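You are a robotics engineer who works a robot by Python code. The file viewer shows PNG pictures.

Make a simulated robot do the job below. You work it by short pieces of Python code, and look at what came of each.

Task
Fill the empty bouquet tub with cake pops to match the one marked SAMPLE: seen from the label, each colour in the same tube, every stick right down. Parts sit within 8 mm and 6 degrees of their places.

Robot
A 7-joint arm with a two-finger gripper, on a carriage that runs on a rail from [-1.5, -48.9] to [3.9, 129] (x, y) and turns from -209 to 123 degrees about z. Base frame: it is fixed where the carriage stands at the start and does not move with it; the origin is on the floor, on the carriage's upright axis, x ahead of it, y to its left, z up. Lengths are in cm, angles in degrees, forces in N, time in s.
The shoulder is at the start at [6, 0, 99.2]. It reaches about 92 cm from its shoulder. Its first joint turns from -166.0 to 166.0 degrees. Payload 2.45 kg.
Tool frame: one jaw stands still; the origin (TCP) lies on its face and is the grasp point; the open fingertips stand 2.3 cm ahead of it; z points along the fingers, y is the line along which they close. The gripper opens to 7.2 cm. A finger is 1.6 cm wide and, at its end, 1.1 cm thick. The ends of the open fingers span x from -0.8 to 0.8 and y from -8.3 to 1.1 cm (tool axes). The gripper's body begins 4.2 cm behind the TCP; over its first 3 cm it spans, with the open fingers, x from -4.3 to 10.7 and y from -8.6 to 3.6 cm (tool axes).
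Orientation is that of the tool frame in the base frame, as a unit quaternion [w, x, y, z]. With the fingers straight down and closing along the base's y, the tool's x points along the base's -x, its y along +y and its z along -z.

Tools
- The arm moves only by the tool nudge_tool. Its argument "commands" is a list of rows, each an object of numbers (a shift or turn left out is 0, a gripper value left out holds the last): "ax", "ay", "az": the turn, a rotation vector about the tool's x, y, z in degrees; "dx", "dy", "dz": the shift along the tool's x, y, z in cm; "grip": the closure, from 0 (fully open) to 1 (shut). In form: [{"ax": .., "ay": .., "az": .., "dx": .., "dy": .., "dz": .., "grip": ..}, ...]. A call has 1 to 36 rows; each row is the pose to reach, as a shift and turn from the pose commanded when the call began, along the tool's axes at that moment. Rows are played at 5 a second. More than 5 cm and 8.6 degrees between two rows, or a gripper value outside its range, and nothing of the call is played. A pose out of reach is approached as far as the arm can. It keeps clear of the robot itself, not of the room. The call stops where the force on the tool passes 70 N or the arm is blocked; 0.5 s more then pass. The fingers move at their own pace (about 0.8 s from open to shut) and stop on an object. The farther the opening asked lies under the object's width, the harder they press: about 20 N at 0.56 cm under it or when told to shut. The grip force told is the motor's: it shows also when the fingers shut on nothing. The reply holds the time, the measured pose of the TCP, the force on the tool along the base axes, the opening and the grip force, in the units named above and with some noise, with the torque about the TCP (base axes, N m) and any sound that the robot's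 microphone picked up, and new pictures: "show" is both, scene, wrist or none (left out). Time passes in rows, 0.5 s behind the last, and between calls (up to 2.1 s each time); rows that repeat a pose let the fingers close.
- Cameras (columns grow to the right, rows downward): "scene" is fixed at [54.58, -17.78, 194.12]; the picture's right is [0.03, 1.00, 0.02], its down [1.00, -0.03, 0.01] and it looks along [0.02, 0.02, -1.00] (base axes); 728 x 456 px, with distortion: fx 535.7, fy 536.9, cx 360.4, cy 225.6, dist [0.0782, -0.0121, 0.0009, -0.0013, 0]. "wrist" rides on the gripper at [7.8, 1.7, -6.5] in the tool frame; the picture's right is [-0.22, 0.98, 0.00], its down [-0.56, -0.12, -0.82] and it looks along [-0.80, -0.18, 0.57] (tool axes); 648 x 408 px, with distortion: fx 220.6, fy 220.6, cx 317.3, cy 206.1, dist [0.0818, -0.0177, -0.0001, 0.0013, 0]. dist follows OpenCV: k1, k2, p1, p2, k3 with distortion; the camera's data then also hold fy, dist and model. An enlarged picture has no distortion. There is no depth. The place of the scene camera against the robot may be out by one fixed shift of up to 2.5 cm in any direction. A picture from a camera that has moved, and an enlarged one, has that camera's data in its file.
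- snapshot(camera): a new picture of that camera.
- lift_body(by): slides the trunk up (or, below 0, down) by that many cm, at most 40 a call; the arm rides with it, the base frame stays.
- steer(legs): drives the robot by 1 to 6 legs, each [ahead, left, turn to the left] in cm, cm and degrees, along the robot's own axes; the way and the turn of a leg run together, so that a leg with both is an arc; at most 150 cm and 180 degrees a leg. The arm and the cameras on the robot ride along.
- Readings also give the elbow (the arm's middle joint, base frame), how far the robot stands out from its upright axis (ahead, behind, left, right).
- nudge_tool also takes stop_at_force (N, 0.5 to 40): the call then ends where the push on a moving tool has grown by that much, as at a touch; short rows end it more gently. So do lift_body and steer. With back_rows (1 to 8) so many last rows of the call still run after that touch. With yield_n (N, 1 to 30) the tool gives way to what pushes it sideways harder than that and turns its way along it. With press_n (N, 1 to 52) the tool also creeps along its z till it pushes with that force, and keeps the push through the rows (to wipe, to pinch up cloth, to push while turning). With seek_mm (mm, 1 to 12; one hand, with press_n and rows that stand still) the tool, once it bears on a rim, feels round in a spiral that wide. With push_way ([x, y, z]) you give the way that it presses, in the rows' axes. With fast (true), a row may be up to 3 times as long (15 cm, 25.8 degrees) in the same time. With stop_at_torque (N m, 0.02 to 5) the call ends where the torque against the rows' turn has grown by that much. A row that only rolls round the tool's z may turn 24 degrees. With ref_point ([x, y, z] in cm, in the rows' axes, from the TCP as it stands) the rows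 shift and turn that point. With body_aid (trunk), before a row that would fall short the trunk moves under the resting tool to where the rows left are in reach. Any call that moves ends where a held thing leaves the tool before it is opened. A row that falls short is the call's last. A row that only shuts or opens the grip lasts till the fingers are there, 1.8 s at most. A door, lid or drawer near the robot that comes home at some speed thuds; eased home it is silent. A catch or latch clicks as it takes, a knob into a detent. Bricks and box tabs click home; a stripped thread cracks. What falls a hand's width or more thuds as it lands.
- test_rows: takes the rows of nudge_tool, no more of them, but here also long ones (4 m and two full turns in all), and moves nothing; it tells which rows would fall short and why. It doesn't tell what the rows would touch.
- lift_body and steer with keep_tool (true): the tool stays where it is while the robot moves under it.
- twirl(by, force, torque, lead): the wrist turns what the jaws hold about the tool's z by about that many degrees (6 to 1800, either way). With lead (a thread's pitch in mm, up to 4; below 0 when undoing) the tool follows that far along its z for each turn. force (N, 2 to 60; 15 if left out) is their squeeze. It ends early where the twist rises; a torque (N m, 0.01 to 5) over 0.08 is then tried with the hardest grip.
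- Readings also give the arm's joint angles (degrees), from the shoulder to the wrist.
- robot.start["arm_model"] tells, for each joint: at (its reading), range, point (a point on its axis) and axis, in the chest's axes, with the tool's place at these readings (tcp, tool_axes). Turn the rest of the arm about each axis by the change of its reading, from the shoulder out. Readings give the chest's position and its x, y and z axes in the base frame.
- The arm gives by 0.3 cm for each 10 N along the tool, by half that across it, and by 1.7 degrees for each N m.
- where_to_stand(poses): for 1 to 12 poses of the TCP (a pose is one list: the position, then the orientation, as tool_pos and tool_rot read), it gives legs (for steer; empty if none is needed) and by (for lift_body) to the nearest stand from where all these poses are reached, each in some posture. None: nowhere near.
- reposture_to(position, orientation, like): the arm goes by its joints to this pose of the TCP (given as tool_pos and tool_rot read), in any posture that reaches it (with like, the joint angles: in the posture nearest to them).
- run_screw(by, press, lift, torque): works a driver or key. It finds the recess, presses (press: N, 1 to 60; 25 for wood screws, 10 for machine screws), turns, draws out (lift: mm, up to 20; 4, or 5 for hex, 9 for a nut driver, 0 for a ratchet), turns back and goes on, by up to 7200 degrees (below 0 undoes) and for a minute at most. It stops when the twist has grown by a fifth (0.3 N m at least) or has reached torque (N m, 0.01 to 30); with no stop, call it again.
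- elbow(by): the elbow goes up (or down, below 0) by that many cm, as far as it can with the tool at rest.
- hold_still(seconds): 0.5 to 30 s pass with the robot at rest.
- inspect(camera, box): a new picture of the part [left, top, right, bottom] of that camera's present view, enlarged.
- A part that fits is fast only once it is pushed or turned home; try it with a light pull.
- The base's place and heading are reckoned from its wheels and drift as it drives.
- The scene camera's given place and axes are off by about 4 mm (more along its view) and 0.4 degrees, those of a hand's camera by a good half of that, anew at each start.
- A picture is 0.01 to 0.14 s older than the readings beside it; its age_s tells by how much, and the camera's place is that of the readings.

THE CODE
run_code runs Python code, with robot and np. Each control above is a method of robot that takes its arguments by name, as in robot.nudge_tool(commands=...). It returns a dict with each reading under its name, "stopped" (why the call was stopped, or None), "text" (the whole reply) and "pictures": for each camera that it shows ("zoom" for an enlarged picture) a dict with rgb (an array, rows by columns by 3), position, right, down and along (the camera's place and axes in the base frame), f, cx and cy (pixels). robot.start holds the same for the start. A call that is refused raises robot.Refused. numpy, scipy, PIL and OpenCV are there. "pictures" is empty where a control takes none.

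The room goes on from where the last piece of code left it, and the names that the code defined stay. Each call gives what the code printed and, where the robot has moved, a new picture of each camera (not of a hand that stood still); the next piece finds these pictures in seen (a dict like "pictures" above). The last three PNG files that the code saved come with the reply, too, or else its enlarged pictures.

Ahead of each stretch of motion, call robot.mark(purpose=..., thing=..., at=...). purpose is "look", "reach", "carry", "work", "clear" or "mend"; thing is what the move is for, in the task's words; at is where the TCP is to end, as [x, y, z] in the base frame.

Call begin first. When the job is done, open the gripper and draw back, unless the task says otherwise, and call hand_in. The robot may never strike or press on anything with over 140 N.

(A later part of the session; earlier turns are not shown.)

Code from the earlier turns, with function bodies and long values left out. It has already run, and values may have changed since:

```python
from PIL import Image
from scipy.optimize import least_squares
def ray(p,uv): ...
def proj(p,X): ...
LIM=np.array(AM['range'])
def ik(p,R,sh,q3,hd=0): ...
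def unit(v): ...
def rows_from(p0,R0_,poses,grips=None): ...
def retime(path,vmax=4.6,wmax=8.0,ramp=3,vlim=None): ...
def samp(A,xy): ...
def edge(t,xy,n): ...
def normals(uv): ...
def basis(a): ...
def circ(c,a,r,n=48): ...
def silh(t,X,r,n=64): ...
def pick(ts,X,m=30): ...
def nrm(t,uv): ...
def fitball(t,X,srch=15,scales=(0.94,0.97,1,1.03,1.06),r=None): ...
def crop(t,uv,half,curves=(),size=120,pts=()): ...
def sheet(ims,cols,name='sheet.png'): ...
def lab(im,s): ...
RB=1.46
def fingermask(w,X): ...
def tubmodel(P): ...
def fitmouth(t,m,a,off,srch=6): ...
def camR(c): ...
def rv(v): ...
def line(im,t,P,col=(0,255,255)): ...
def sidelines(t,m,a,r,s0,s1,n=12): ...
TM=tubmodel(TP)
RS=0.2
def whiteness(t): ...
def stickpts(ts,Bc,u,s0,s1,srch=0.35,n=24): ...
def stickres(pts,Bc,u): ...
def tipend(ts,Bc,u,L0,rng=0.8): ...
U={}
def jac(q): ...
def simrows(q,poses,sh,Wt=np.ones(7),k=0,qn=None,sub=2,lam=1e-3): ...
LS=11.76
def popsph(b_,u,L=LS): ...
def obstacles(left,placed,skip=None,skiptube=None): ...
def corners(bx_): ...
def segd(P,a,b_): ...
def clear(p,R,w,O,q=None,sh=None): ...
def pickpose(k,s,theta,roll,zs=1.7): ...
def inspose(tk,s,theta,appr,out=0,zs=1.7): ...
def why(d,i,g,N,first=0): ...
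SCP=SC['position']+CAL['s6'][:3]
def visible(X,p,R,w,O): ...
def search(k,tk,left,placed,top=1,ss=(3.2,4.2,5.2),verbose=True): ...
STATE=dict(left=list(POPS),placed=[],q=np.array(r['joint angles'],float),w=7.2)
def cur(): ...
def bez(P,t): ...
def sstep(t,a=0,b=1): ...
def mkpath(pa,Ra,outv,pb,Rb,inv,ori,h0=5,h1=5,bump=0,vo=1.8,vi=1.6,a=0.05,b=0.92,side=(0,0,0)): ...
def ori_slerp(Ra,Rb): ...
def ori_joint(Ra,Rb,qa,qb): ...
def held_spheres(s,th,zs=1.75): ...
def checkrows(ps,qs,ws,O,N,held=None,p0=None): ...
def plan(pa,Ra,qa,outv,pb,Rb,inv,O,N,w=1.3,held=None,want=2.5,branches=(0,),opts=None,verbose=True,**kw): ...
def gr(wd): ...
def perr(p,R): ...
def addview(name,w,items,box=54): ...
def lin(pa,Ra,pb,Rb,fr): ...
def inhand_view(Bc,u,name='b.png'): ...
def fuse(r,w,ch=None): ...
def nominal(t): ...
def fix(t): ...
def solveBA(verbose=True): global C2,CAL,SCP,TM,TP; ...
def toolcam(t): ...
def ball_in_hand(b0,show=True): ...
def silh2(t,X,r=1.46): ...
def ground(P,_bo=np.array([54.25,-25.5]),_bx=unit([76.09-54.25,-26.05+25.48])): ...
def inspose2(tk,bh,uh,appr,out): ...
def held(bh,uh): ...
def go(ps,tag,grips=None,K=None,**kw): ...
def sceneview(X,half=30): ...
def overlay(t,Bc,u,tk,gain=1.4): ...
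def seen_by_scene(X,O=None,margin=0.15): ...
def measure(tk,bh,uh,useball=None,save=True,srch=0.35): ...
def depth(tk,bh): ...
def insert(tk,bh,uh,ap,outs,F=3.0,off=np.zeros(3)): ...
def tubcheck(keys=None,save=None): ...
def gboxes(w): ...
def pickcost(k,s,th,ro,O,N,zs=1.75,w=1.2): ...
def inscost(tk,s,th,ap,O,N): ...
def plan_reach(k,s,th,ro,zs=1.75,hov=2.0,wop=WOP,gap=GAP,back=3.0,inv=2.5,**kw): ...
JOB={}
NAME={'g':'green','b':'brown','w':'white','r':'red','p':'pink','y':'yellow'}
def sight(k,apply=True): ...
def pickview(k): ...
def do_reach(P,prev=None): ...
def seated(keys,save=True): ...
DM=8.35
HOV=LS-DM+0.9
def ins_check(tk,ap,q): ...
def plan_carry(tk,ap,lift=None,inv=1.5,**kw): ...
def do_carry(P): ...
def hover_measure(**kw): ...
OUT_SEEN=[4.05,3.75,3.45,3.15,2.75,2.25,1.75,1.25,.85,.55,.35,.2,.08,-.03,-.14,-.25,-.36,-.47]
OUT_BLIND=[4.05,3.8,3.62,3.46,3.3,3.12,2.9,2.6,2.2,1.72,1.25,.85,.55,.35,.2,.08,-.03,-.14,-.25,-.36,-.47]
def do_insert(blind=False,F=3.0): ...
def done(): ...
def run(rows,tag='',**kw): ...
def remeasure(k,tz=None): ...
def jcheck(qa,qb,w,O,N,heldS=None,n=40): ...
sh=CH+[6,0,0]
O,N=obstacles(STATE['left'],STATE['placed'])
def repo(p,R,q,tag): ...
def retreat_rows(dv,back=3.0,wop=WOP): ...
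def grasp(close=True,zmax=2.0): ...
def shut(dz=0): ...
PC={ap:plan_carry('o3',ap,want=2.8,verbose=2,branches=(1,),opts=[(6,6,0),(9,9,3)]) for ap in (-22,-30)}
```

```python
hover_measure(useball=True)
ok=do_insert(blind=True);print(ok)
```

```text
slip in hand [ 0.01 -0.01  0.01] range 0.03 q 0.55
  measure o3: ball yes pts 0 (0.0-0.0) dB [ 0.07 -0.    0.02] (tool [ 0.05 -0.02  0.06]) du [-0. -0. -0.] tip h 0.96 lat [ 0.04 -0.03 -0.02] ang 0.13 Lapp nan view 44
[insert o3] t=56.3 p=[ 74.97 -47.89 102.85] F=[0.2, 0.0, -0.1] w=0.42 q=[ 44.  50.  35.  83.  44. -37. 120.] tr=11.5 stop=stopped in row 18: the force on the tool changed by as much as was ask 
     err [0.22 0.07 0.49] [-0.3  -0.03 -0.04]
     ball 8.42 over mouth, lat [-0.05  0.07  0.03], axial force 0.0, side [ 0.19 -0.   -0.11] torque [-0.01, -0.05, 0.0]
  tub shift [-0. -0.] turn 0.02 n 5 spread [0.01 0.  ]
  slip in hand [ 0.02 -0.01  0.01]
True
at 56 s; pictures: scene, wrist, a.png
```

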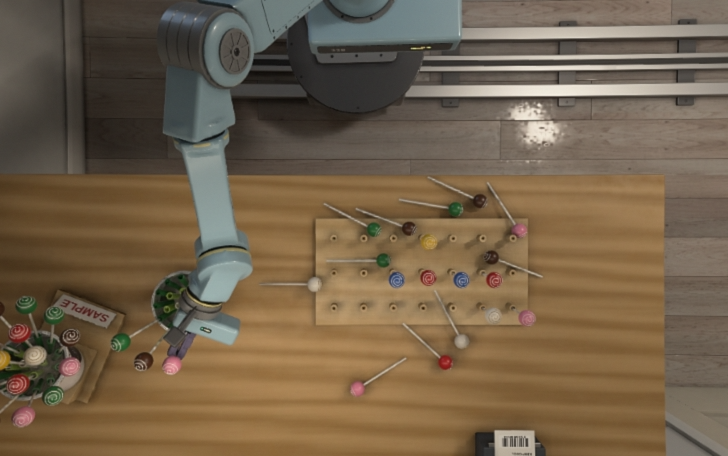

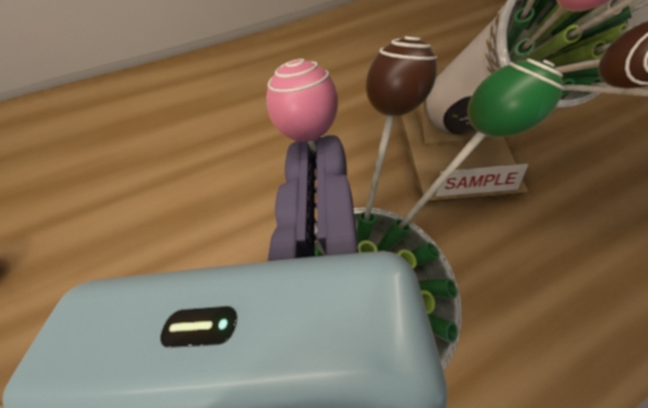

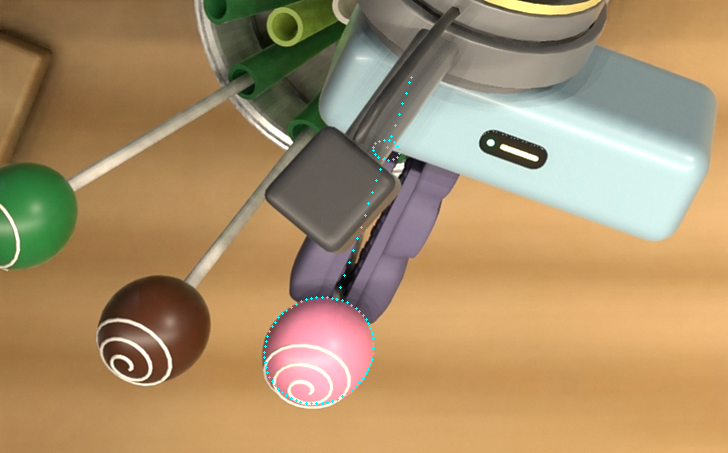

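```python
done()
O2,N2=obstacles(STATE['left'],STATE['placed']+['o1'],None,'o2');q_keep=STATE['q'].copy();STATE['q']=np.array([0,0,-10.,0,0,0,0])
for th in (80,90): print(th,[(ap,)+(lambda c:(c[2],) if c else ())(inscost('o2',3,th,ap,O2,N2)) for ap in (10,20,25,30)])
STATE['q']=q_keep
for prm in ((2.7,93,28),(2.7,90,30),(2.7,93,29),(2.7,96,27)):
    p,R=pickpose('p3',*prm,1.8);print(prm,[x.round() for x in ik(p,R,sh,55)],clear(p,R,1.2,O)[2][:4])
def plan(pa,Ra,qa,outv,pb,Rb,inv,O,N,w=1.3,held=None,want=2.5,branches=(0,),opts=None,verbose=True,q3s=None,slerp=True,**kw):
    cands=[];oris=[('slerp',ori_slerp(Ra,Rb))] if slerp else []
    for br in branches:
      for q3 in (q3s or [np.clip(qa[2],-20,20)]):
        sol=ik(pb,Rb,sh,q3)
        if sol: oris.append((f'joint{br}/{q3:.0f}',ori_joint(Ra,Rb,qa,sol[br])))
    for nm,ori in oris:
        for h0,h1,bump in (opts or [(4,4,0),(7,7,0),(10,10,4),(14,14,8)]):
            path,vl=mkpath(pa,Ra,np.array(outv,float),pb,Rb,np.array(inv,float),ori,h0,h1,bump,**kw);ps=retime(path,4.7,8.2,2.5,vl);ps[-1]=(pb,Rb)
            qs=simrows(qa,ps,sh,sub=2,lam=0.01);lm=np.minimum(qs-LIM[:,0],LIM[:,1]-qs).min();dq=np.abs(np.diff(np.vstack([qa,qs]),axis=0)).max()
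            ws=np.full(len(ps),w) if np.isscalar(w) else w(len(ps));cs=checkrows(ps,qs,ws,O,N,held)
            free=[c for c,(p,R) in zip(cs,ps) if np.linalg.norm(p-pa)>np.linalg.norm(outv)+2 and np.linalg.norm(p-pb)>np.linalg.norm(inv)+2] or [(9,'')]
            cl=min(free);cost=len(ps)+20*max(0,want-cl[0])**2+3*max(0,8-lm)+1.5*max(0,dq-14)+0.1*max(0,abs(qs[-1][2])-25)+100*max(0,-min(cs)[0])+2*max(0,22-qs[:,3].min())
            cands.append(dict(cost=cost,ps=ps,qs=qs,cs=cs,ws=ws,cl=cl[0],lm=lm,dq=dq,txt=f'{nm} h{h0},{h1},{bump} rows {len(ps)} free {cl[0]:.1f} {cl[1]} min {min(cs)[0]:.2f} {min(cs)[1]} lim {lm:.0f} dq {dq:.0f} q4min {qs[:,3].min():.0f} q {qs[-1].round()}'))
            if cl[0]>=want: break
    cands.sort(key=lambda c:c['cost'])
    if verbose:
        for c in cands[:verbose]: print('  ',c['txt'])
    return cands[0]
P1=plan_reach('p3',2.7,93,29,zs=1.8,branches=(1,),q3s=(40,55,70),verbose=4,side=(-3,4,0))
```

```text
80 [(10, 'movb-@o1 -0.0'), (20, 'movb-@o1 0.4'), (25, 'movb-@o1 0.6'), (30, 'movb-@o1 0.7')]
90 [(10, 'movb-@o1 0.2'), (20, 'movb-@o1 0.6'), (25, 'movb-@o1 0.8'), (30, 'movb-@o1 1.0')]
(2.7, 93, 28) [array([  12.,   80.,   55.,   27.,  -71.,   64., -126.]), array([ 12.,  80.,  55.,  27., 143., -64.,  88.])] [0.02 2.04 1.1  3.32]
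(2.7, 90, 30) [array([  13.,   81.,   55.,   27.,  -66.,   63., -130.]), array([ 13.,  81.,  55.,  27., 148., -63.,  84.])] [0.03 2.01 1.17 3.38]
(2.7, 93, 29) [array([  13.,   80.,   55.,   30.,  -71.,   61., -124.]), array([ 13.,  80.,  55.,  30., 142., -61.,  89.])] [0.01 2.   1.12 3.32]
(2.7, 96, 27) [array([  12.,   80.,   55.,   30.,  -76.,   63., -122.]), array([ 12.,  80.,  55.,  30., 138., -63.,  92.])] [0.01 2.01 1.04 3.26]
   slerp h4,4,0 rows 16 free 4.5 fix-tube min 0.27 fix-@o3 lim 22 dq 13 q4min 39 q [ 16.  75.  53.  39. 142. -58.  92.]
   joint1/40 h4,4,0 rows 16 free 4.5 fix-tub min 0.28 fix-@o3 lim 29 dq 11 q4min 39 q [ 17.  77.  60.  39. 135. -61.  94.]
   joint1/55 h4,4,0 rows 16 free 4.5 fix-tub min 0.28 fix-@o3 lim 30 dq 10 q4min 39 q [ 18.  77.  61.  39. 134. -61.  95.]
   joint1/70 h4,4,0 rows 16 free 4.5 fix-tub min 0.28 fix-@o3 lim 31 dq 11 q4min 39 q [ 18.  78.  63.  39. 133. -62.  95.]
at 56 s; pictures: none, as the robot has not moved
```

```python
def pickscan(k,ss,ths,ros,w,gap,zs=1.8,top=6,q3=0,wd=(1.0,0.35,0.5)):
    O,N=obstacles(STATE['left'],STATE['placed'],k);out=[]
    for s in ss:
        for th in ths:
            for ro in ros:
                p,R=pickpose(k,s,th,ro,zs);sol=ik(p,R,sh,q3)
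                if not sol or sol[0][3]<26: continue
                y=R[:,1].copy()
                if U[k][2]<.9 and y[2]<0: y[2]=0;y/=y@R[:,1]
                d,i,g=clear(p+y*gap*.8,R,w,O,sol[0],sh);d2,i2,g2=clear(p,R,.4,O,sol[0],sh);gf=min(g[:4].min(),g2[:4].min());db=min(d[4:].min(),g[4:].min());df=min(d[:4].min(),d2[:4].min())
                out.append((min(db/wd[0],gf/wd[1],df/wd[2],1.6)-.002*abs(th-80)-.002*abs(ro)-.02*s,f's {s} th {th} ro {ro}: body {db:.2f} ({why(d,i,g,N,4)}) ground {gf:.2f} finger {df:.2f} q {sol[0][3:].round()} {sol[1][4:].round()}'))
    out.sort(key=lambda x:-x[0])
    for o in out[:top]: print(k,o[1])
for kk in ('g3','g2'):
    Bn,u=remeasure(kk)
pickscan('g3',(2.6,2.8,3.2,5.5,6.2),range(78,112,3),range(-28,1,2),0.95,0.3,q3=35,wd=(1.0,.15,.4))
pickscan('g2',(2.6,2.8,3.2,4.2,5,5.6,6.2),range(72,100,3),range(-16,10,2),1.1,0.3,q3=35,wd=(1.0,.25,.5),top=4)
Image.new('RGB',(8,8)).save('a.png')
```

```text
g3: moved [-0.    0.01  0.  ] turned -0.1 q 0.69 n 24 med 0.4
  g2: moved [-0.01 -0.01  0.  ] turned -0.0 q 0.70 n 24 med 0.2
g3 s 2.8 th 93 ro -18: body 0.26 (cam-r1 0.3) ground 0.04 finger 0.31 q [103. -44.  28. 113.] [150. -28. -53.]
g3 s 3.2 th 90 ro -18: body 0.25 (cam-r1 0.3) ground 0.04 finger 0.18 q [103. -51.  30. 119.] [144. -30. -46.]
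g3 s 2.8 th 90 ro -20: body 0.24 (cam-yel 0.2) ground 0.03 finger 0.29 q [104. -55.  27. 124.] [139. -27. -42.]
g3 s 2.6 th 96 ro -18: body 0.36 (cam-bl1 0.4) ground 0.03 finger 0.43 q [103. -37.  26. 106.] [157. -26. -61.]
g3 s 3.2 th 87 ro -20: body 0.15 (cam-yel 0.1) ground 0.03 finger 0.17 q [104. -61.  30. 129.] [134. -30. -36.]
g3 s 2.6 th 93 ro -18: body 0.13 (cam-r1 0.1) ground 0.06 finger 0.42 q [103. -44.  28. 113.] [150. -28. -53.]
g2 s 2.8 th 81 ro -4: body 1.38 (cam-bl1 1.4) ground 0.37 finger 0.66 q [109. -50.  45. 141.] [153. -45. -16.]
g2 s 2.8 th 78 ro -4: body 1.38 (cam-bl1 1.4) ground 0.34 finger 0.65 q [108. -53.  49. 142.] [152. -49. -13.]
g2 s 2.8 th 84 ro -4: body 1.41 (cam-bl1 1.4) ground 0.36 finger 0.64 q [110. -47.  41. 139.] [154. -41. -20.]
g2 s 3.2 th 81 ro -4: body 1.40 (cam-bl1 1.4) ground 0.32 finger 0.62 q [109. -50.  44. 140.] [153. -44. -16.]
at 56 s; pictures: a.png
```

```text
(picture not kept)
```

```python
P1=plan_reach('g2',2.8,82,-5,zs=1.75,wop=1.15,gap=0.3,branches=(0,1),q3s=(0,20,40),verbose=5,inv=3.5,want=2.0)
print([(round(float(c[0]),1),c[1]) for c in P1['cs']]);print(P1['qs'][::2].round())
```

```text
joint0/0 h4,4,0 rows 19 free 4.1 cam-bl1 min 0.27 fix-@o3 lim 38 dq 8 q4min 84 q [  5.  33.   5. 109. -15.  38. 114.]
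   joint0/20 h4,4,0 rows 19 free 4.2 cam-bl1 min 0.28 fix-@o3 lim 38 dq 8 q4min 85 q [ 11.  34.  13. 109. -24.  39. 121.]
   slerp h4,4,0 rows 18 free 4.0 cam-bl1 min 0.29 fix-@o3 lim 38 dq 15 q4min 85 q [-14.  35. -21. 109.  11.  40.  89.]
   joint0/40 h4,4,0 rows 20 free 4.0 cam-bl1 min 0.27 fix-@o3 lim 38 dq 9 q4min 84 q [ 16.  35.  20. 109. -32.  40. 127.]
   joint1/20 h4,4,0 rows 19 free 3.3 cam-bl1 min 0.29 fix-@o3 lim 12 dq 17 q4min 85 q [ 34.  43.  48. 109. 146. -51.  -7.]
[(0.3, 'fix-@o3'), (1.4, 'fix-@o3'), (3.8, 'fix-@o3'), (4.3, 'fix-tube'), (4.7, 'mov-tub'), (5.0, 'fix-tub'), (6.1, 'fix-tub'), (7.9, 'fix-tub'), (10.2, 'fix-tub'), (11.4, 'mov-w1'), (10.1, 'mov-peg'), (8.4, 'mov-peg'), (7.4, 'mov-peg'), (6.9, 'fix-peg'), (4.1, 'cam-bl1'), (2.3, 'cam-bl1'), (1.5, 'cam-bl1'), (1.0, 'fix-peg'), (0.8, 'fix-g2')]
[[ 45.  49.  36.  84.  44. -38. 121.]
 [ 48.  44.  38.  94.  41. -40. 124.]
 [ 53.  40.  42. 101.  31. -28. 119.]
 [ 53.  36.  42. 106.  25. -14. 111.]
 [ 48.  31.  35. 108.  21.   2. 104.]
 [ 35.  27.  24. 109.  12.  16. 101.]
 [ 21.  25.  13. 109.  -0.  30. 104.]
 [  9.  27.   6. 108. -13.  42. 109.]
 [  5.  32.   5. 109. -15.  40. 113.]
 [  5.  33.   5. 109. -15.  38. 114.]]
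at 56 s; pictures: none, as the robot has not moved
```

```python
r=do_reach(P1);e,im=sight(JOB['k']);seated(['o3']);tubcheck()
if np.linalg.norm(e)<0.3 and r['stopped'] is None: r=grasp()
else: pickview(JOB['k'])
```

```text
[reach g2] t=61.0 p=[ 55.69 -16.09  89.66] F=[0.0, 0.0, 0.8] w=1.23 q=[  5.  33.   4. 109. -15.  38. 113.] tr=11.5 stop=None 
     err [0.09 0.08 0.06] [ 0.11 -0.08 -0.1 ]
  sight g2: expected [ 2.7  -0.53  3.39] off [0.   0.01 0.  ] size-range -0.03 q 0.41
  seated o3: off [ 0.31 -0.01  0.08] |0.32| scale 1.028 q 0.60
  tub shift [-0.  0.] turn -0.01 n 16 spread [0. 0.]
[down g2] t=62.3 p=[ 55.81 -16.26  87.63] F=[0.3, 0.4, -0.4] w=1.23 q=[  4.  36.   4. 109. -14.  34. 114.] tr=11.5 stop=None 
     err [ 0.07 -0.1   0.03] [ 0.18 -0.03 -0.13]
  sight g2: expected [ 2.79 -0.48  1.37] off [ 0.03 -0.01  0.01] size-range -0.17 q 0.43
  stick crosses the fingers at [ 0.   -0.49  1.77] dir [ 0.99 -0.   -0.14]
[close g2] t=63.0 p=[ 55.55 -15.96  87.61] F=[0.3, -0.1, 0.6] w=0.41 q=[  4.  35.   4. 110. -14.  34. 114.] tr=11.5 stop=None 
     err [0.07 0.09 0.01] [ 0.12 -0.07 -0.08]
  in hand: expected [ 2.77 -0.13  1.38] seen [ 2.84 -0.07  1.28] q 0.49 -> [ 2.77 -0.1   1.41] theta 82.1
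at 63 s; pictures: scene, wrist, b.png, a.png
```

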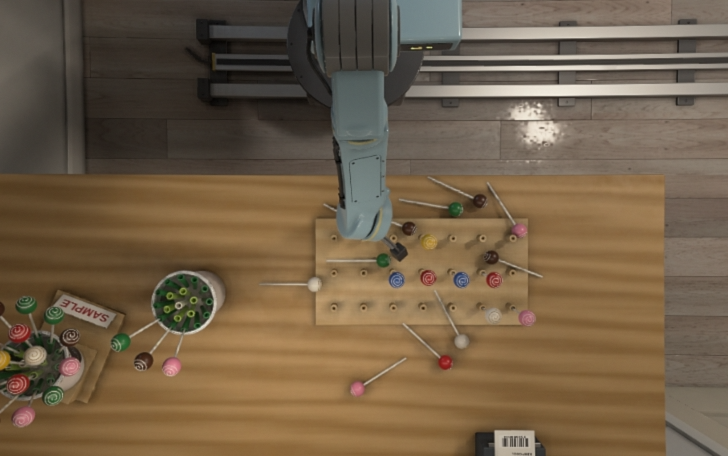

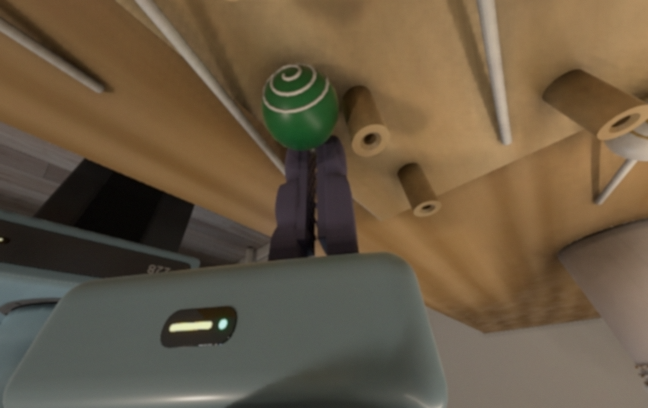

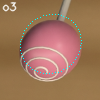

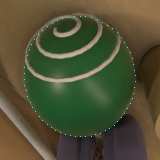

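```python
PC={ap:plan_carry('o2',ap,want=2.5,verbose=2,branches=(0,1),q3s=(10,35),lift=np.array([-.6,0,3.]),opts=[(5,5,0),(9,9,3),(13,13,8)]) for ap in (-30,-15,5)}
```

```text
joint1/10 h5,5,0 rows 17 free 3.2 pop-tub min 0.45 pop-ground lim 37 dq 14 q4min 78 q [  1.  44. -28.  80.  47. -11. 134.]
   joint1/35 h5,5,0 rows 18 free 3.2 pop-tub min 0.44 pop-ground lim 37 dq 16 q4min 78 q [ 15.  42.  -4.  80.  67. -23. 108.]
    ap -30 in 1.9 fix-@o3, out 2.1 fix-@o3, lim 31 vis -0.4
   slerp h5,5,0 rows 15 free 3.3 pop-tub min 0.45 pop-ground lim 31 dq 5 q4min 76 q [ 22.  41.   0.  79.  16.  -3. 141.]
   joint1/10 h5,5,0 rows 16 free 3.2 pop-tub min 0.42 pop-ground lim 37 dq 8 q4min 76 q [ 23.  41.   1.  79.  27.  -3. 130.]
    ap -15 in 1.8 fix-@o3, out 1.9 fix-@o3, lim 29 vis -1.4
   slerp h5,5,0 rows 14 free 3.3 pop-tub min 0.45 pop-ground lim 37 dq 7 q4min 66 q [ 39.  45.  22.  69.  22.  22. 107.]
   joint0/10 h5,5,0 rows 14 free 3.3 pop-tub min 0.45 pop-ground lim 37 dq 6 q4min 66 q [ 39.  45.  21.  69.  23.  22. 106.]
    ap 5 in 1.8 fix-@o3, out 1.9 fix-@o3, lim 65 vis -1.5
at 63 s; pictures: none, as the robot has not moved
```

```python
def carry_insert(P,useball=None):
    r=do_carry(P)
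    if r['stopped'] is not None: return False
    if useball is not None: hover_measure(useball=useball)
    dB=np.linalg.norm(JOB['bh2']-JOB['bh']);du=np.degrees(np.linalg.norm(JOB['uh2']-JOB['uh']))
    if dB>0.25 or du>1.0 or abs(STATE['w']-0.39)>.15 or JOB['slip']>0.1: print('HOLD: look first');return False
    ok=do_insert(blind=JOB['nlow']<4);print('home' if ok else 'NOT HOME');return ok
def hover_measure(**kw):
    b_,by_,q_,im=ball_in_hand(JOB['bh']);o=toolcam(STATE['wp'])['position'];d0=unit(JOB['seen0']-o);d=unit(b_-o);sl=(d-d0)*np.linalg.norm(b_-o);JOB['slip']=np.linalg.norm(sl)
    print('  slip in hand',sl,'range %.2f q %.2f'%(np.linalg.norm(b_-o)-np.linalg.norm(JOB['seen0']-o),q_))
    JOB['bh2'],JOB['uh2'],t=measure(JOB['tk'],JOB['bh'],JOB['uh'],**kw)
def measure(tk,bh,uh,useball=None,save=True,srch=0.3):
    B_=STATE['p']+STATE['R']@bh;u0=STATE['R']@uh;m,a=TM[tk];Bc,u=B_.copy(),u0.copy()
    t=sceneview(B_-6*u0,38);O,_=obstacles([],STATE['placed']);O=np.vstack([O,[*B_,RB]])
    ob=None
    vis=np.mean([seen_by_scene(x+unit(SCP-B_)*1.5,O[:-1],-0.2) for x in circ(B_,SCP-B_,1.4,12)])
    if useball or (useball is None and vis>0.55):
        tb=t if pick([t],B_,75) else sceneview(B_,38)
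        c_,s_,q_=fitball(tb,B_,12,(.97,1,1.03))
        if q_>0.4 and abs(s_-1)<.045: ob=ray(tb,c_)
    e,f_=basis(u0)
    for it in range(2):
        pts=[p for p in stickpts([t],Bc,u,1.8,LS-0.25,srch if it==0 else 0.1,40) if seen_by_scene(p[2],O) and p[4]>1.0]
        if len(pts)<4: pts=[]
        def f(x):
            Bx=B_+x[:3];ux=unit(u0+x[3]*e+x[4]*f_);r=list(stickres(pts,Bx,ux)/0.05)
            if ob: r+=list(np.cross(Bx-ob[0],ob[1])/0.05)
            return np.r_[r,x[:3]/0.1,x[3:]/np.radians(0.45)]
        s=least_squares(f,np.zeros(5),loss='soft_l1');Bc=B_+s.x[:3];u=unit(u0+s.x[3]*e+s.x[4]*f_)
    tip=Bc-LS*u;h=(tip-m)@a;lat=tip-m-h*a;JOB['nlow']=sum(p[0]>8 for p in pts)
    print(f'  measure {tk}: ball {"yes" if ob else "no"} pts {len(pts)} ({min([p[0] for p in pts],default=0):.1f}-{max([p[0] for p in pts],default=0):.1f}) res {np.median(np.abs(s.fun[:len(pts)]))*.05 if pts else 0:.3f} dB tool {s.x[:3]@STATE["R"]} du {np.degrees(u-u0)@STATE["R"]} tip h {h:.2f} lat {lat} ang {np.degrees(np.arccos(u@a)):.2f}')
    if save: Image.fromarray(overlay(t,Bc,u,tk)).save('h.png')
    return (Bc-STATE['p'])@STATE['R'],u@STATE['R'],t
ok=carry_insert(PC[5])
```

```text
[carry g2] t=66.3 p=[ 75.67 -43.91 106.99] F=[0.0, -0.5, 0.6] w=0.41 q=[ 40.  45.  23.  69.  20.  22. 109.] tr=11.5 stop=None 
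     err [0.01 0.01 0.12] [-0.06  0.15  0.02]
  slip in hand [ 0.02 -0.01  0.01] range 0.02 q 0.57
  measure o2: ball yes pts 0 (0.0-0.0) res 0.000 dB tool [ 0.02 -0.02  0.02] du [0. 0. 0.] tip h 0.99 lat [-0.01  0.01  0.  ] ang 0.10
[insert o2] t=70.7 p=[ 73.85 -45.06 103.17] F=[0.1, -0.5, 0.8] w=0.41 q=[ 45.  47.  30.  75.  23.  15. 104.] tr=11.5 stop=stopped in row 19: the force on the tool changed by as much as was ask 
     err [0.25 0.16 0.44] [-0.05  0.04  0.04]
     ball 8.41 over mouth, lat [ 0.03  0.02 -0.02], axial force 0.6, side [-0.16 -0.66  0.28] torque [-0.04, -0.05, 0.05]
  tub: no mouth visible
  slip in hand [ 0.01 -0.03 -0.  ]
home
at 71 s; pictures: scene, wrist, h.png, a.png
```

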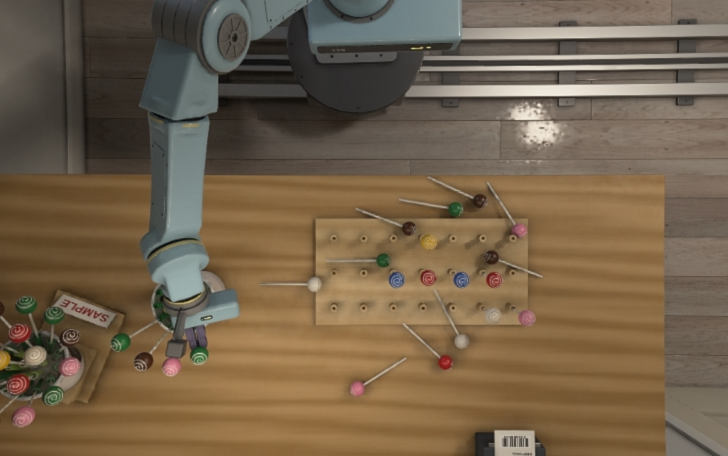

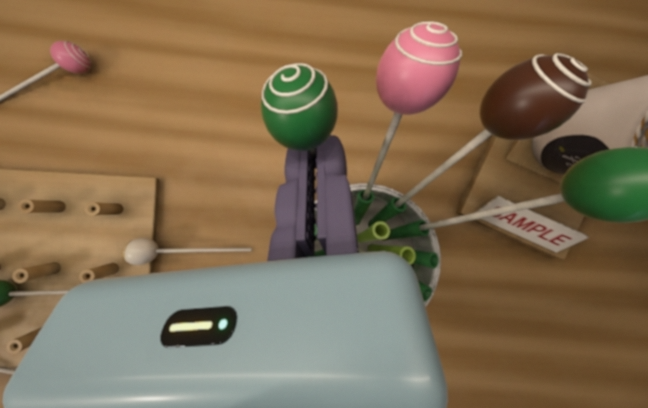

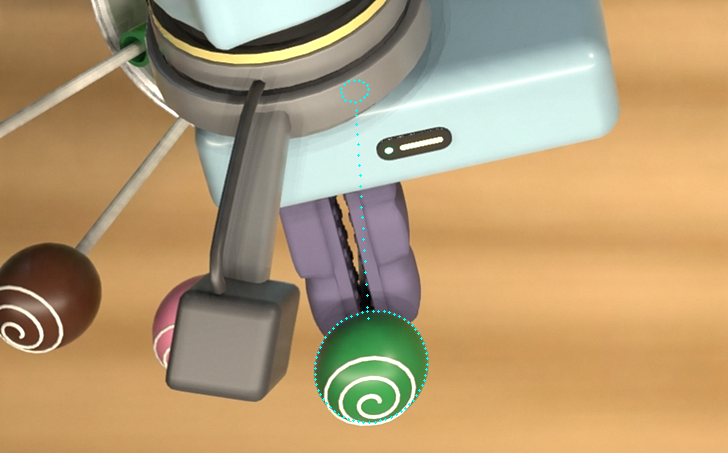

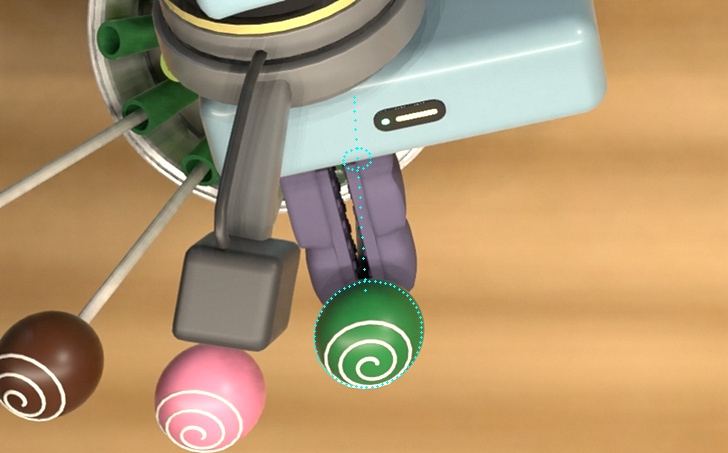

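```python
done()
P1=plan_reach('p3',2.7,93,29,zs=1.8,branches=(1,),q3s=(45,60,75),verbose=3,side=(-3,4,0),slerp=False,gap=0.35)
print(P1['qs'][::2].round())
print(robot.test_rows(commands=rows_from(STATE['p'],STATE['R'],P1['ps'],P1['grips']))['text'])
```

```text
joint1/45 h4,4,0 rows 18 free 2.5 fix-@o2 min 0.23 fix-@o2 lim 36 dq 14 q4min 39 q [ 19.  80.  71.  39. 125. -65.  98.]
   joint1/60 h4,4,0 rows 19 free 3.3 fix-@o2 min 0.22 fix-@o2 lim 35 dq 14 q4min 39 q [ 19.  81.  73.  39. 123. -66.  98.]
   joint1/75 h4,4,0 rows 19 free 3.4 fix-@o2 min 0.22 fix-@o2 lim 35 dq 14 q4min 39 q [ 19.  82.  77.  39. 120. -68.  99.]
[[ 46.  46.  30.  76.  23.  16. 103.]
 [ 53.  43.  38.  85.  27.   9. 103.]
 [ 61.  49.  58.  96.  36. -19. 112.]
 [ 55.  54.  63.  99.  45. -40. 128.]
 [ 46.  56.  62.  95.  60. -49. 136.]
 [ 37.  58.  60.  86.  81. -50. 133.]
 [ 31.  65.  62.  72. 105. -54. 119.]
 [ 24.  75.  70.  50. 125. -65. 103.]
 [ 19.  80.  71.  40. 125. -65.  98.]]
every row is in reach
at 71 s; pictures: scene, wrist
```

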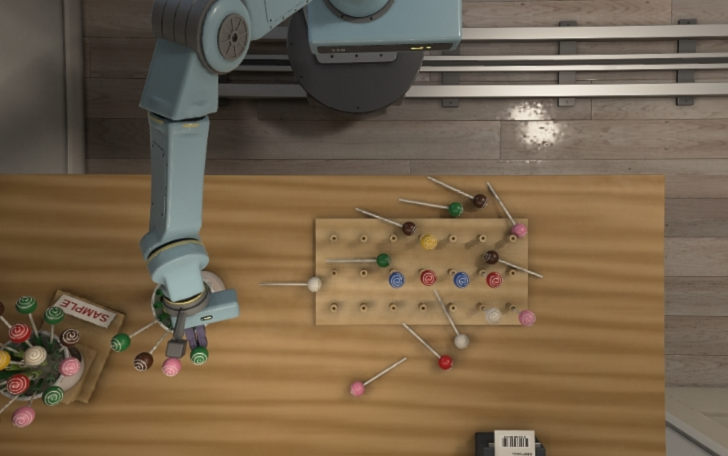

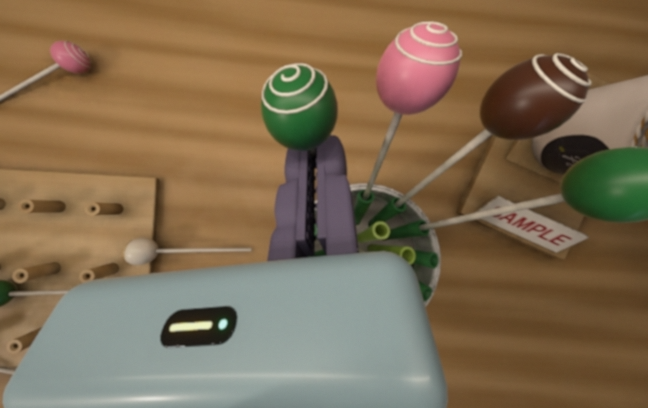

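```python
r=do_reach(P1);e,im=sight(JOB['k']);seated(['o2']);tubcheck()
if np.linalg.norm(e)<0.3 and r['stopped'] is None: r=grasp(close=False)
else: pickview(JOB['k'])
```

```text
[reach p3] t=75.2 p=[ 85.72 -16.03  88.24] F=[0.0, 0.3, 0.3] w=1.25 q=[ 19.  80.  70.  40. 126. -64.  98.] tr=11.5 stop=None 
     err [ 0.02  0.12 -0.03] [-0.13 -0.13 -0.17]
  sight p3: expected [ 2.75 -0.52  3.92] off [0.03 0.08 0.03] size-range -0.22 q 0.54
  seated o2: off [ 0.25  0.23 -0.  ] |0.34| scale 1.005 q 0.72
  tub shift [-0.  0.] turn -0.01 n 15 spread [0. 0.]
[down p3] t=76.4 p=[ 86.65 -16.02  86.6 ] F=[-0.1, -0.8, -0.4] w=1.25 q=[ 16.  82.  70.  33. 126. -65.  94.] tr=11.5 stop=None 
     err [-0.03 -0.07 -0.12] [ 0.33 -0.05 -0.1 ]
  sight p3: expected [ 2.66 -0.52  2.06] off [0.02 0.   0.01] size-range -0.20 q 0.54
  stick crosses the fingers at [ 0.   -0.51  1.93] dir [ 1.   -0.    0.05]
at 76 s; pictures: scene, wrist, b.png, a.png
```

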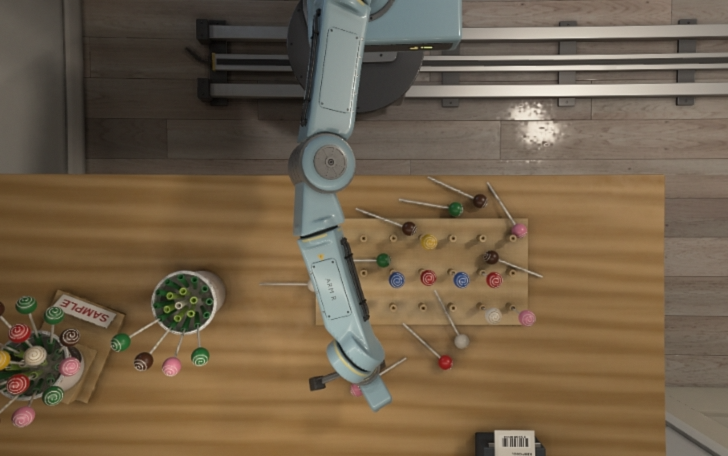

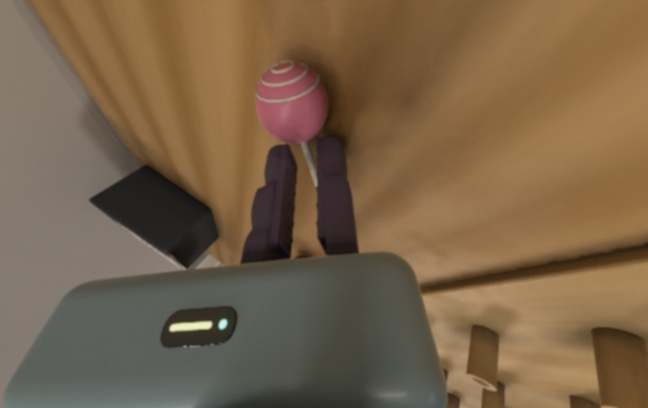

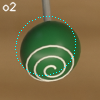

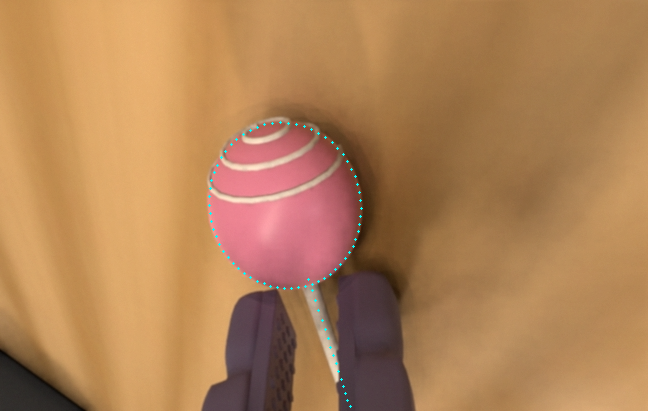

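```python
r=shut()
PC={ap:plan_carry('o1',ap,want=2.5,verbose=2,branches=(0,1),q3s=(10,35),lift=np.array([-.8,0,3.]),opts=[(5,5,0),(9,9,3),(13,13,8)]) for ap in (-35,-20,0)}
```

```text
[close p3] t=77.1 p=[ 86.94 -15.8   86.7 ] F=[0.4, -0.4, -0.1] w=0.42 q=[ 15.  83.  71.  30. 127. -66.  93.] tr=11.5 stop=None 
     err [-0.07 -0.05  0.02] [ 0.22 -0.06 -0.01]
  in hand: expected [ 2.7  -0.13  1.9 ] seen [ 2.82 -0.09  1.86] q 0.63 -> [ 2.77 -0.1   1.95] theta 92.9
   slerp h5,5,0 rows 18 free 3.9 pop-@o2 min 0.41 pop-ground lim 29 dq 8 q4min 31 q [ 43.  49.  41.  99.  37. -79. 134.]
   joint1/10 h5,5,0 rows 19 free 4.0 pop-@o2 min 0.39 pop-ground lim 29 dq 10 q4min 31 q [ 37.  46.  32.  99.  38. -77. 139.]
    ap -35 in 2.6 fix-@o2, out 2.6 box-tub, lim 32 vis 1.4
   joint1/10 h5,5,0 rows 19 free 3.9 pop-@o2 min 0.40 pop-ground lim 29 dq 11 q4min 31 q [ 44.  44.  35. 100.  18. -56. 140.]
   joint1/35 h5,5,0 rows 19 free 3.8 pop-@o2 min 0.39 pop-ground lim 29 dq 11 q4min 31 q [ 47.  45.  40. 100.  19. -56. 136.]
    ap -20 in 2.3 box-tub, out 2.3 box-tub, lim 28 vis 0.9
   joint1/35 h5,5,0 rows 21 free 2.8 wrist-bl1 min 0.39 pop-ground lim 13 dq 12 q4min 31 q [ 53.  44.  40.  95. -22. -29. 157.]
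   slerp h5,5,0 rows 18 free 3.9 pop-@o2 min 0.40 pop-ground lim 29 dq 10 q4min 31 q [ 68.  66.  78.  95.  29. -26.  76.]
    ap 0 in 2.0 fix-@o2, out 2.1 fix-@o2, lim 14 vis -0.4
at 77 s; pictures: scene, wrist, a.png
```

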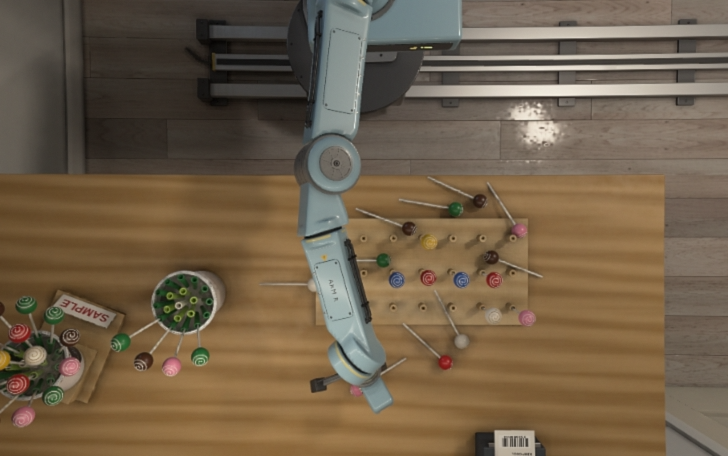

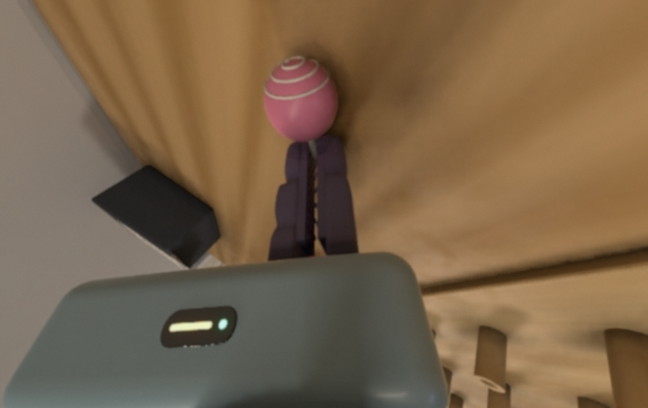

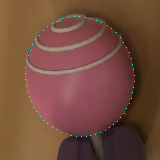

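```python
ok=carry_insert(PC[-35])
```

```text
[carry p3] t=81.1 p=[ 72.03 -39.59 105.82] F=[0.3, 0.5, 0.2] w=0.42 q=[ 44.  50.  43.  99.  37. -78. 132.] tr=11.5 stop=None 
     err [ 0.16 -0.07  0.1 ] [0.15 0.16 0.17]
  slip in hand [0.   0.01 0.  ] range -0.01 q 0.37
  measure o1: ball yes pts 7 (10.0-11.5) res 0.033 dB tool [ 0.04 -0.05  0.17] du [-0.09  0.36  1.46] tip h 1.01 lat [ 0.03  0.1  -0.06] ang 1.57
HOLD: look first
at 81 s; pictures: scene, wrist, h.png
```

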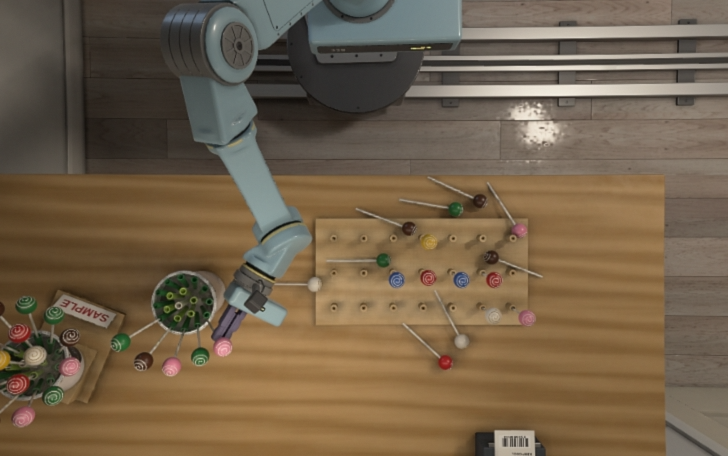

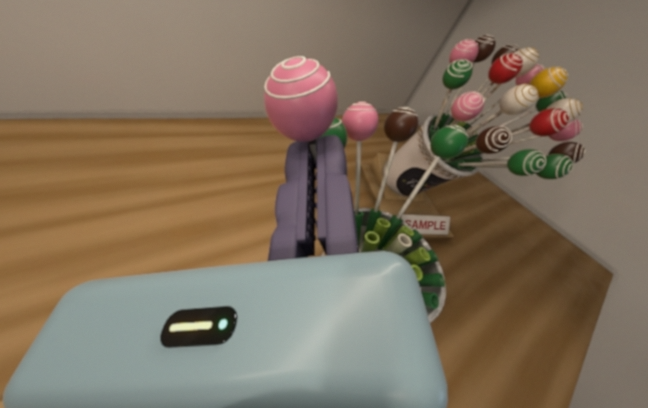

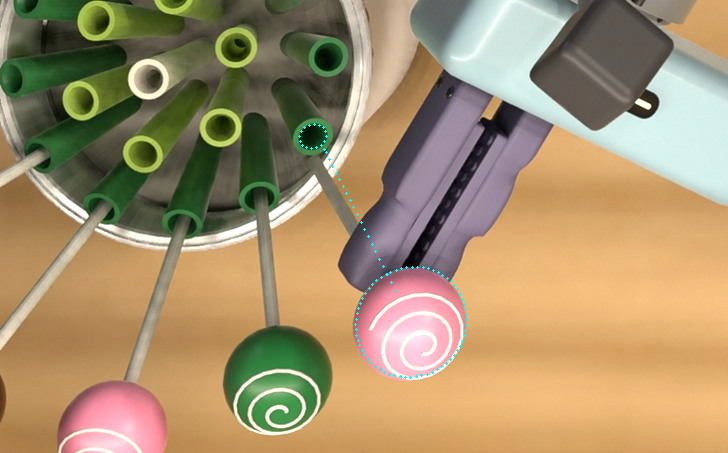

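```python
def tipview(tk,bh,uh,half=90,gain=1.6,name='a.png',s0=9.0):
    Bc=STATE['p']+STATE['R']@bh;u=STATE['R']@uh;t=sceneview(Bc-s0*u,38);c=proj(t,Bc-s0*u)[0];m,a=TM[tk]
    t2=dict(t);t2['rgb']=np.clip(t['rgb']*gain,0,255).astype(np.uint8)
    cv=[proj(t,circ(m,a,.4,24)),proj(t,circ(Bc-LS*u,u,RS,16))]+[uv for uv,n in sidelines(t,Bc,u,RS,2,LS,40)]
    im=np.hstack([crop(t2,c,half,[],420),crop(t2,c,half,cv,420)]);Image.fromarray(im).save(name);return t,c
t,c=tipview('o1',JOB['bh'],JOB['uh']);print(c)
```

```text
[361.81 227.07]
at 81 s; pictures: a.png
```

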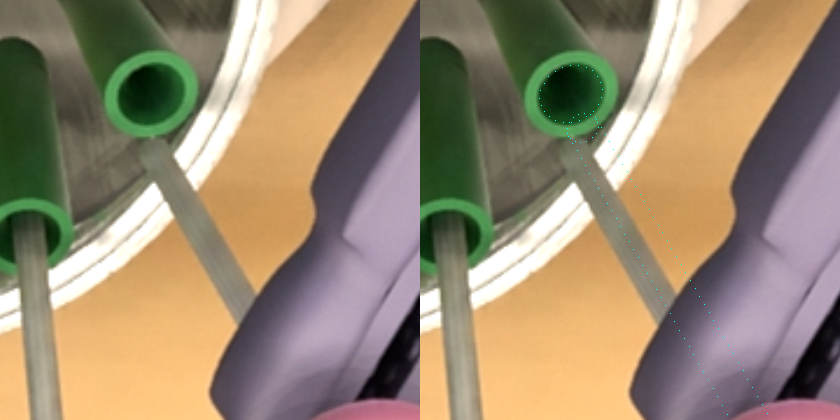

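```python
def measure(tk,bh,uh,useball=None,save=True,srch=0.55,usestick=True):
    B_=STATE['p']+STATE['R']@bh;u0=STATE['R']@uh;m,a=TM[tk]
    t=sceneview(B_-7*u0,38);O,_=obstacles([],STATE['placed']);O=np.vstack([O,[*B_,RB]]);ob=None
    vis=np.mean([seen_by_scene(x+unit(SCP-B_)*1.5,O[:-1],-0.2) for x in circ(B_,SCP-B_,1.4,12)])
    tb=t if pick([t],B_,75) else sceneview(B_,38);Bc=B_.copy()
    if useball or (useball is None and vis>0.55):
        c_,s_,q_=fitball(tb,B_,12,(.97,1,1.03))
        if q_>0.4 and abs(s_-1)<.045: ob=ray(tb,c_);Bc=ob[0]+ob[1]*((B_-ob[0])@ob[1])
    tip0=Bc-LS*u0;v=unit(SCP-tip0);e=unit(np.cross(u0,v));f_=np.cross(v,e);f_*=np.sign(-f_@u0);ca=abs(u0@v)
    ss=np.array([s for s in np.linspace(4.5,LS-.1,36) if all(seen_by_scene(Bc-s*u0+o*e,O,0.05) for o in (-.25,.25))]);cap=seen_by_scene(tip0,O,.2);tr=None;sc0=0
    if usestick and len(ss)>=4:
        ne=unit(np.diff(proj(t,np.array([tip0,tip0+.1*e])),axis=0)[0]);nf=unit(np.diff(proj(t,np.array([tip0,tip0+.1*f_])),axis=0)[0]);ph=np.radians(np.linspace(-65,65,9))
        def score(de,df,withcap):
            X=Bc-np.outer(ss,u0)+np.outer(ss/LS,de*e+df*f_)
            s1=[np.minimum(edge(t,proj(t,X+sg*.19*e),np.tile(ne,(len(X),1))),6) for sg in (1,-1)];s=np.sqrt(s1[0].mean()*s1[1].mean())
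            inner=np.minimum(edge(t,proj(t,X),np.tile(ne,(len(X),1))),6).mean();s-=0.5*inner
            if withcap:
                P=tip0+de*e+df*f_+.19*(np.outer(np.sin(ph),e)+max(ca,.3)*np.outer(np.cos(ph),f_));s+=0.5*np.minimum(edge(t,proj(t,P),np.outer(np.sin(ph),ne)+np.outer(np.cos(ph),nf)),6).mean()
            return s
        g=np.arange(-srch,srch+.001,.015);sc=np.array([score(x,0,False)-1.5*x*x for x in g]);de=g[sc.argmax()];sc0=sc.max();df=0
        if cap:
            g2=np.arange(-.45,.451,.015);s2=np.array([score(de,x,True)-2*x*x for x in g2]);df=g2[s2.argmax()]
        if sc0>1.2: tr=(de,df)
    e1,e2=basis(u0);sm=ss.mean() if len(ss) else 0
    def f(x):
        Bx=B_+x[:3];ux=unit(u0+x[3]*e1+x[4]*e2);r=[]
        if ob: r+=list(np.cross(Bx-ob[0],ob[1])/0.04)
        if tr:
            X=Bc-sm*u0+sm/LS*(tr[0]*e+tr[1]*f_);r.append((Bx-sm*ux-X)@e/0.02)
            if cap: r.append((Bx-LS*ux-(tip0+tr[0]*e+tr[1]*f_))@f_/0.06)
        return np.r_[r,x[:3]/0.1,x[3:]/np.radians(0.7)]
    s=least_squares(f,np.zeros(5));Bc=B_+s.x[:3];u=unit(u0+s.x[3]*e1+s.x[4]*e2)
    tip=Bc-LS*u;h=(tip-m)@a;lat=tip-m-h*a;JOB['nlow']=int((ss>8).sum()) if tr else 0
    print(f'  measure {tk}: ball {"yes" if ob else "no"} stick n {len(ss)} cap {cap} score {sc0:.1f} tr {tr and np.round(tr,2)} dB tool {s.x[:3]@STATE["R"]} du {np.degrees(u-u0)@STATE["R"]} tip h {h:.2f} lat {lat} ang {np.degrees(np.arccos(u@a)):.2f}')
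    if save:
        t2=dict(t);t2['rgb']=np.clip(t['rgb']*1.5,0,255).astype(np.uint8);c=proj(t,Bc-9.5*u)[0];cv=[proj(t,circ(m,a,.4,24)),proj(t,circ(Bc-LS*u,u,RS,16))]+[uv for uv,n in sidelines(t,Bc,u,RS,2,LS,40)]
        Image.fromarray(np.hstack([crop(t2,c,90,[],260),crop(t2,c,90,cv,260),crop(tb,proj(tb,Bc)[0],110,[silh(tb,Bc,RB)],260)])).save('h.png')
    return (Bc-STATE['p'])@STATE['R'],u@STATE['R'],t
hover_measure();print(JOB['bh2'],JOB['uh2'])
```

```text
slip in hand [0.   0.01 0.  ] range -0.02 q 0.39
  measure o1: ball yes stick n 25 cap True score 5.3 tr [ 0.07 -0.06] dB tool [ 0.05 -0.02  0.2 ] du [ 0.02  0.07 -0.53] tip h 1.02 lat [ 0.35 -0.21  0.01] ang 0.47
[ 2.82 -0.12  2.15] [1.   0.   0.04]
at 81 s; pictures: h.png
```

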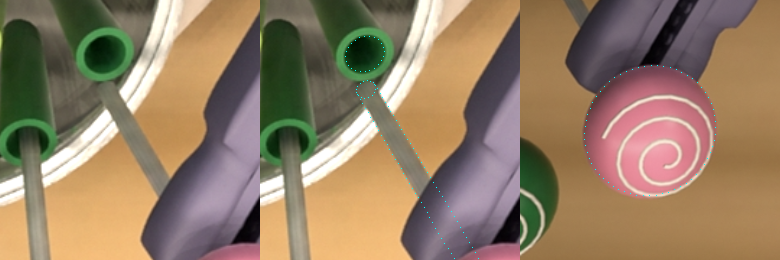

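```python
def do_insert(blind=False,F=3.0):
    tk,ap,k=JOB['tk'],JOB['ap'],JOB['k'];bh,uh=JOB['bh2'],JOB['uh2']
    robot.mark(purpose='work',thing=NAME[k[0]]+' cake pop',at=inspose2(tk,bh,uh,ap,0)[0].round(1).tolist())
    r=insert(tk,bh,uh,ap,OUT_BLIND if blind else OUT_SEEN,F);ds,t=tubcheck()
    b_,by_,q_,im=ball_in_hand(JOB['bh']);o=toolcam(STATE['wp'])['position'];print('  slip in hand',(unit(b_-o)-unit(JOB['seen0']-o))*np.linalg.norm(b_-o))
    h,lat=depth(tk,bh);return r['stopped'] is not None and abs(h-DM)<0.3
ok=do_insert(blind=True);print(ok);t,c=tipview('o1',JOB['bh2'],JOB['uh2'],s0=7)
```

```text
[insert o1] t=85.4 p=[ 70.75 -41.3  102.12] F=[1.9, 0.3, 0.7] w=0.42 q=[ 46.  53.  42. 101.  34. -82. 136.] tr=11.5 stop=stopped in row 19: the force on the tool changed by as much as was ask 
     err [0.2  0.24 0.59] [-0.04 -0.26  0.02]
     ball 8.55 over mouth, lat [ 0.03 -0.05  0.02], axial force 1.2, side [ 1.62 -0.22 -0.32] torque [0.01, -0.04, 0.03]
  tub shift [-0. -0.] turn -0.00 n 14 spread [0. 0.]
  slip in hand [0.01 0.02 0.01]
True
at 85 s; pictures: scene, wrist, a.png
```

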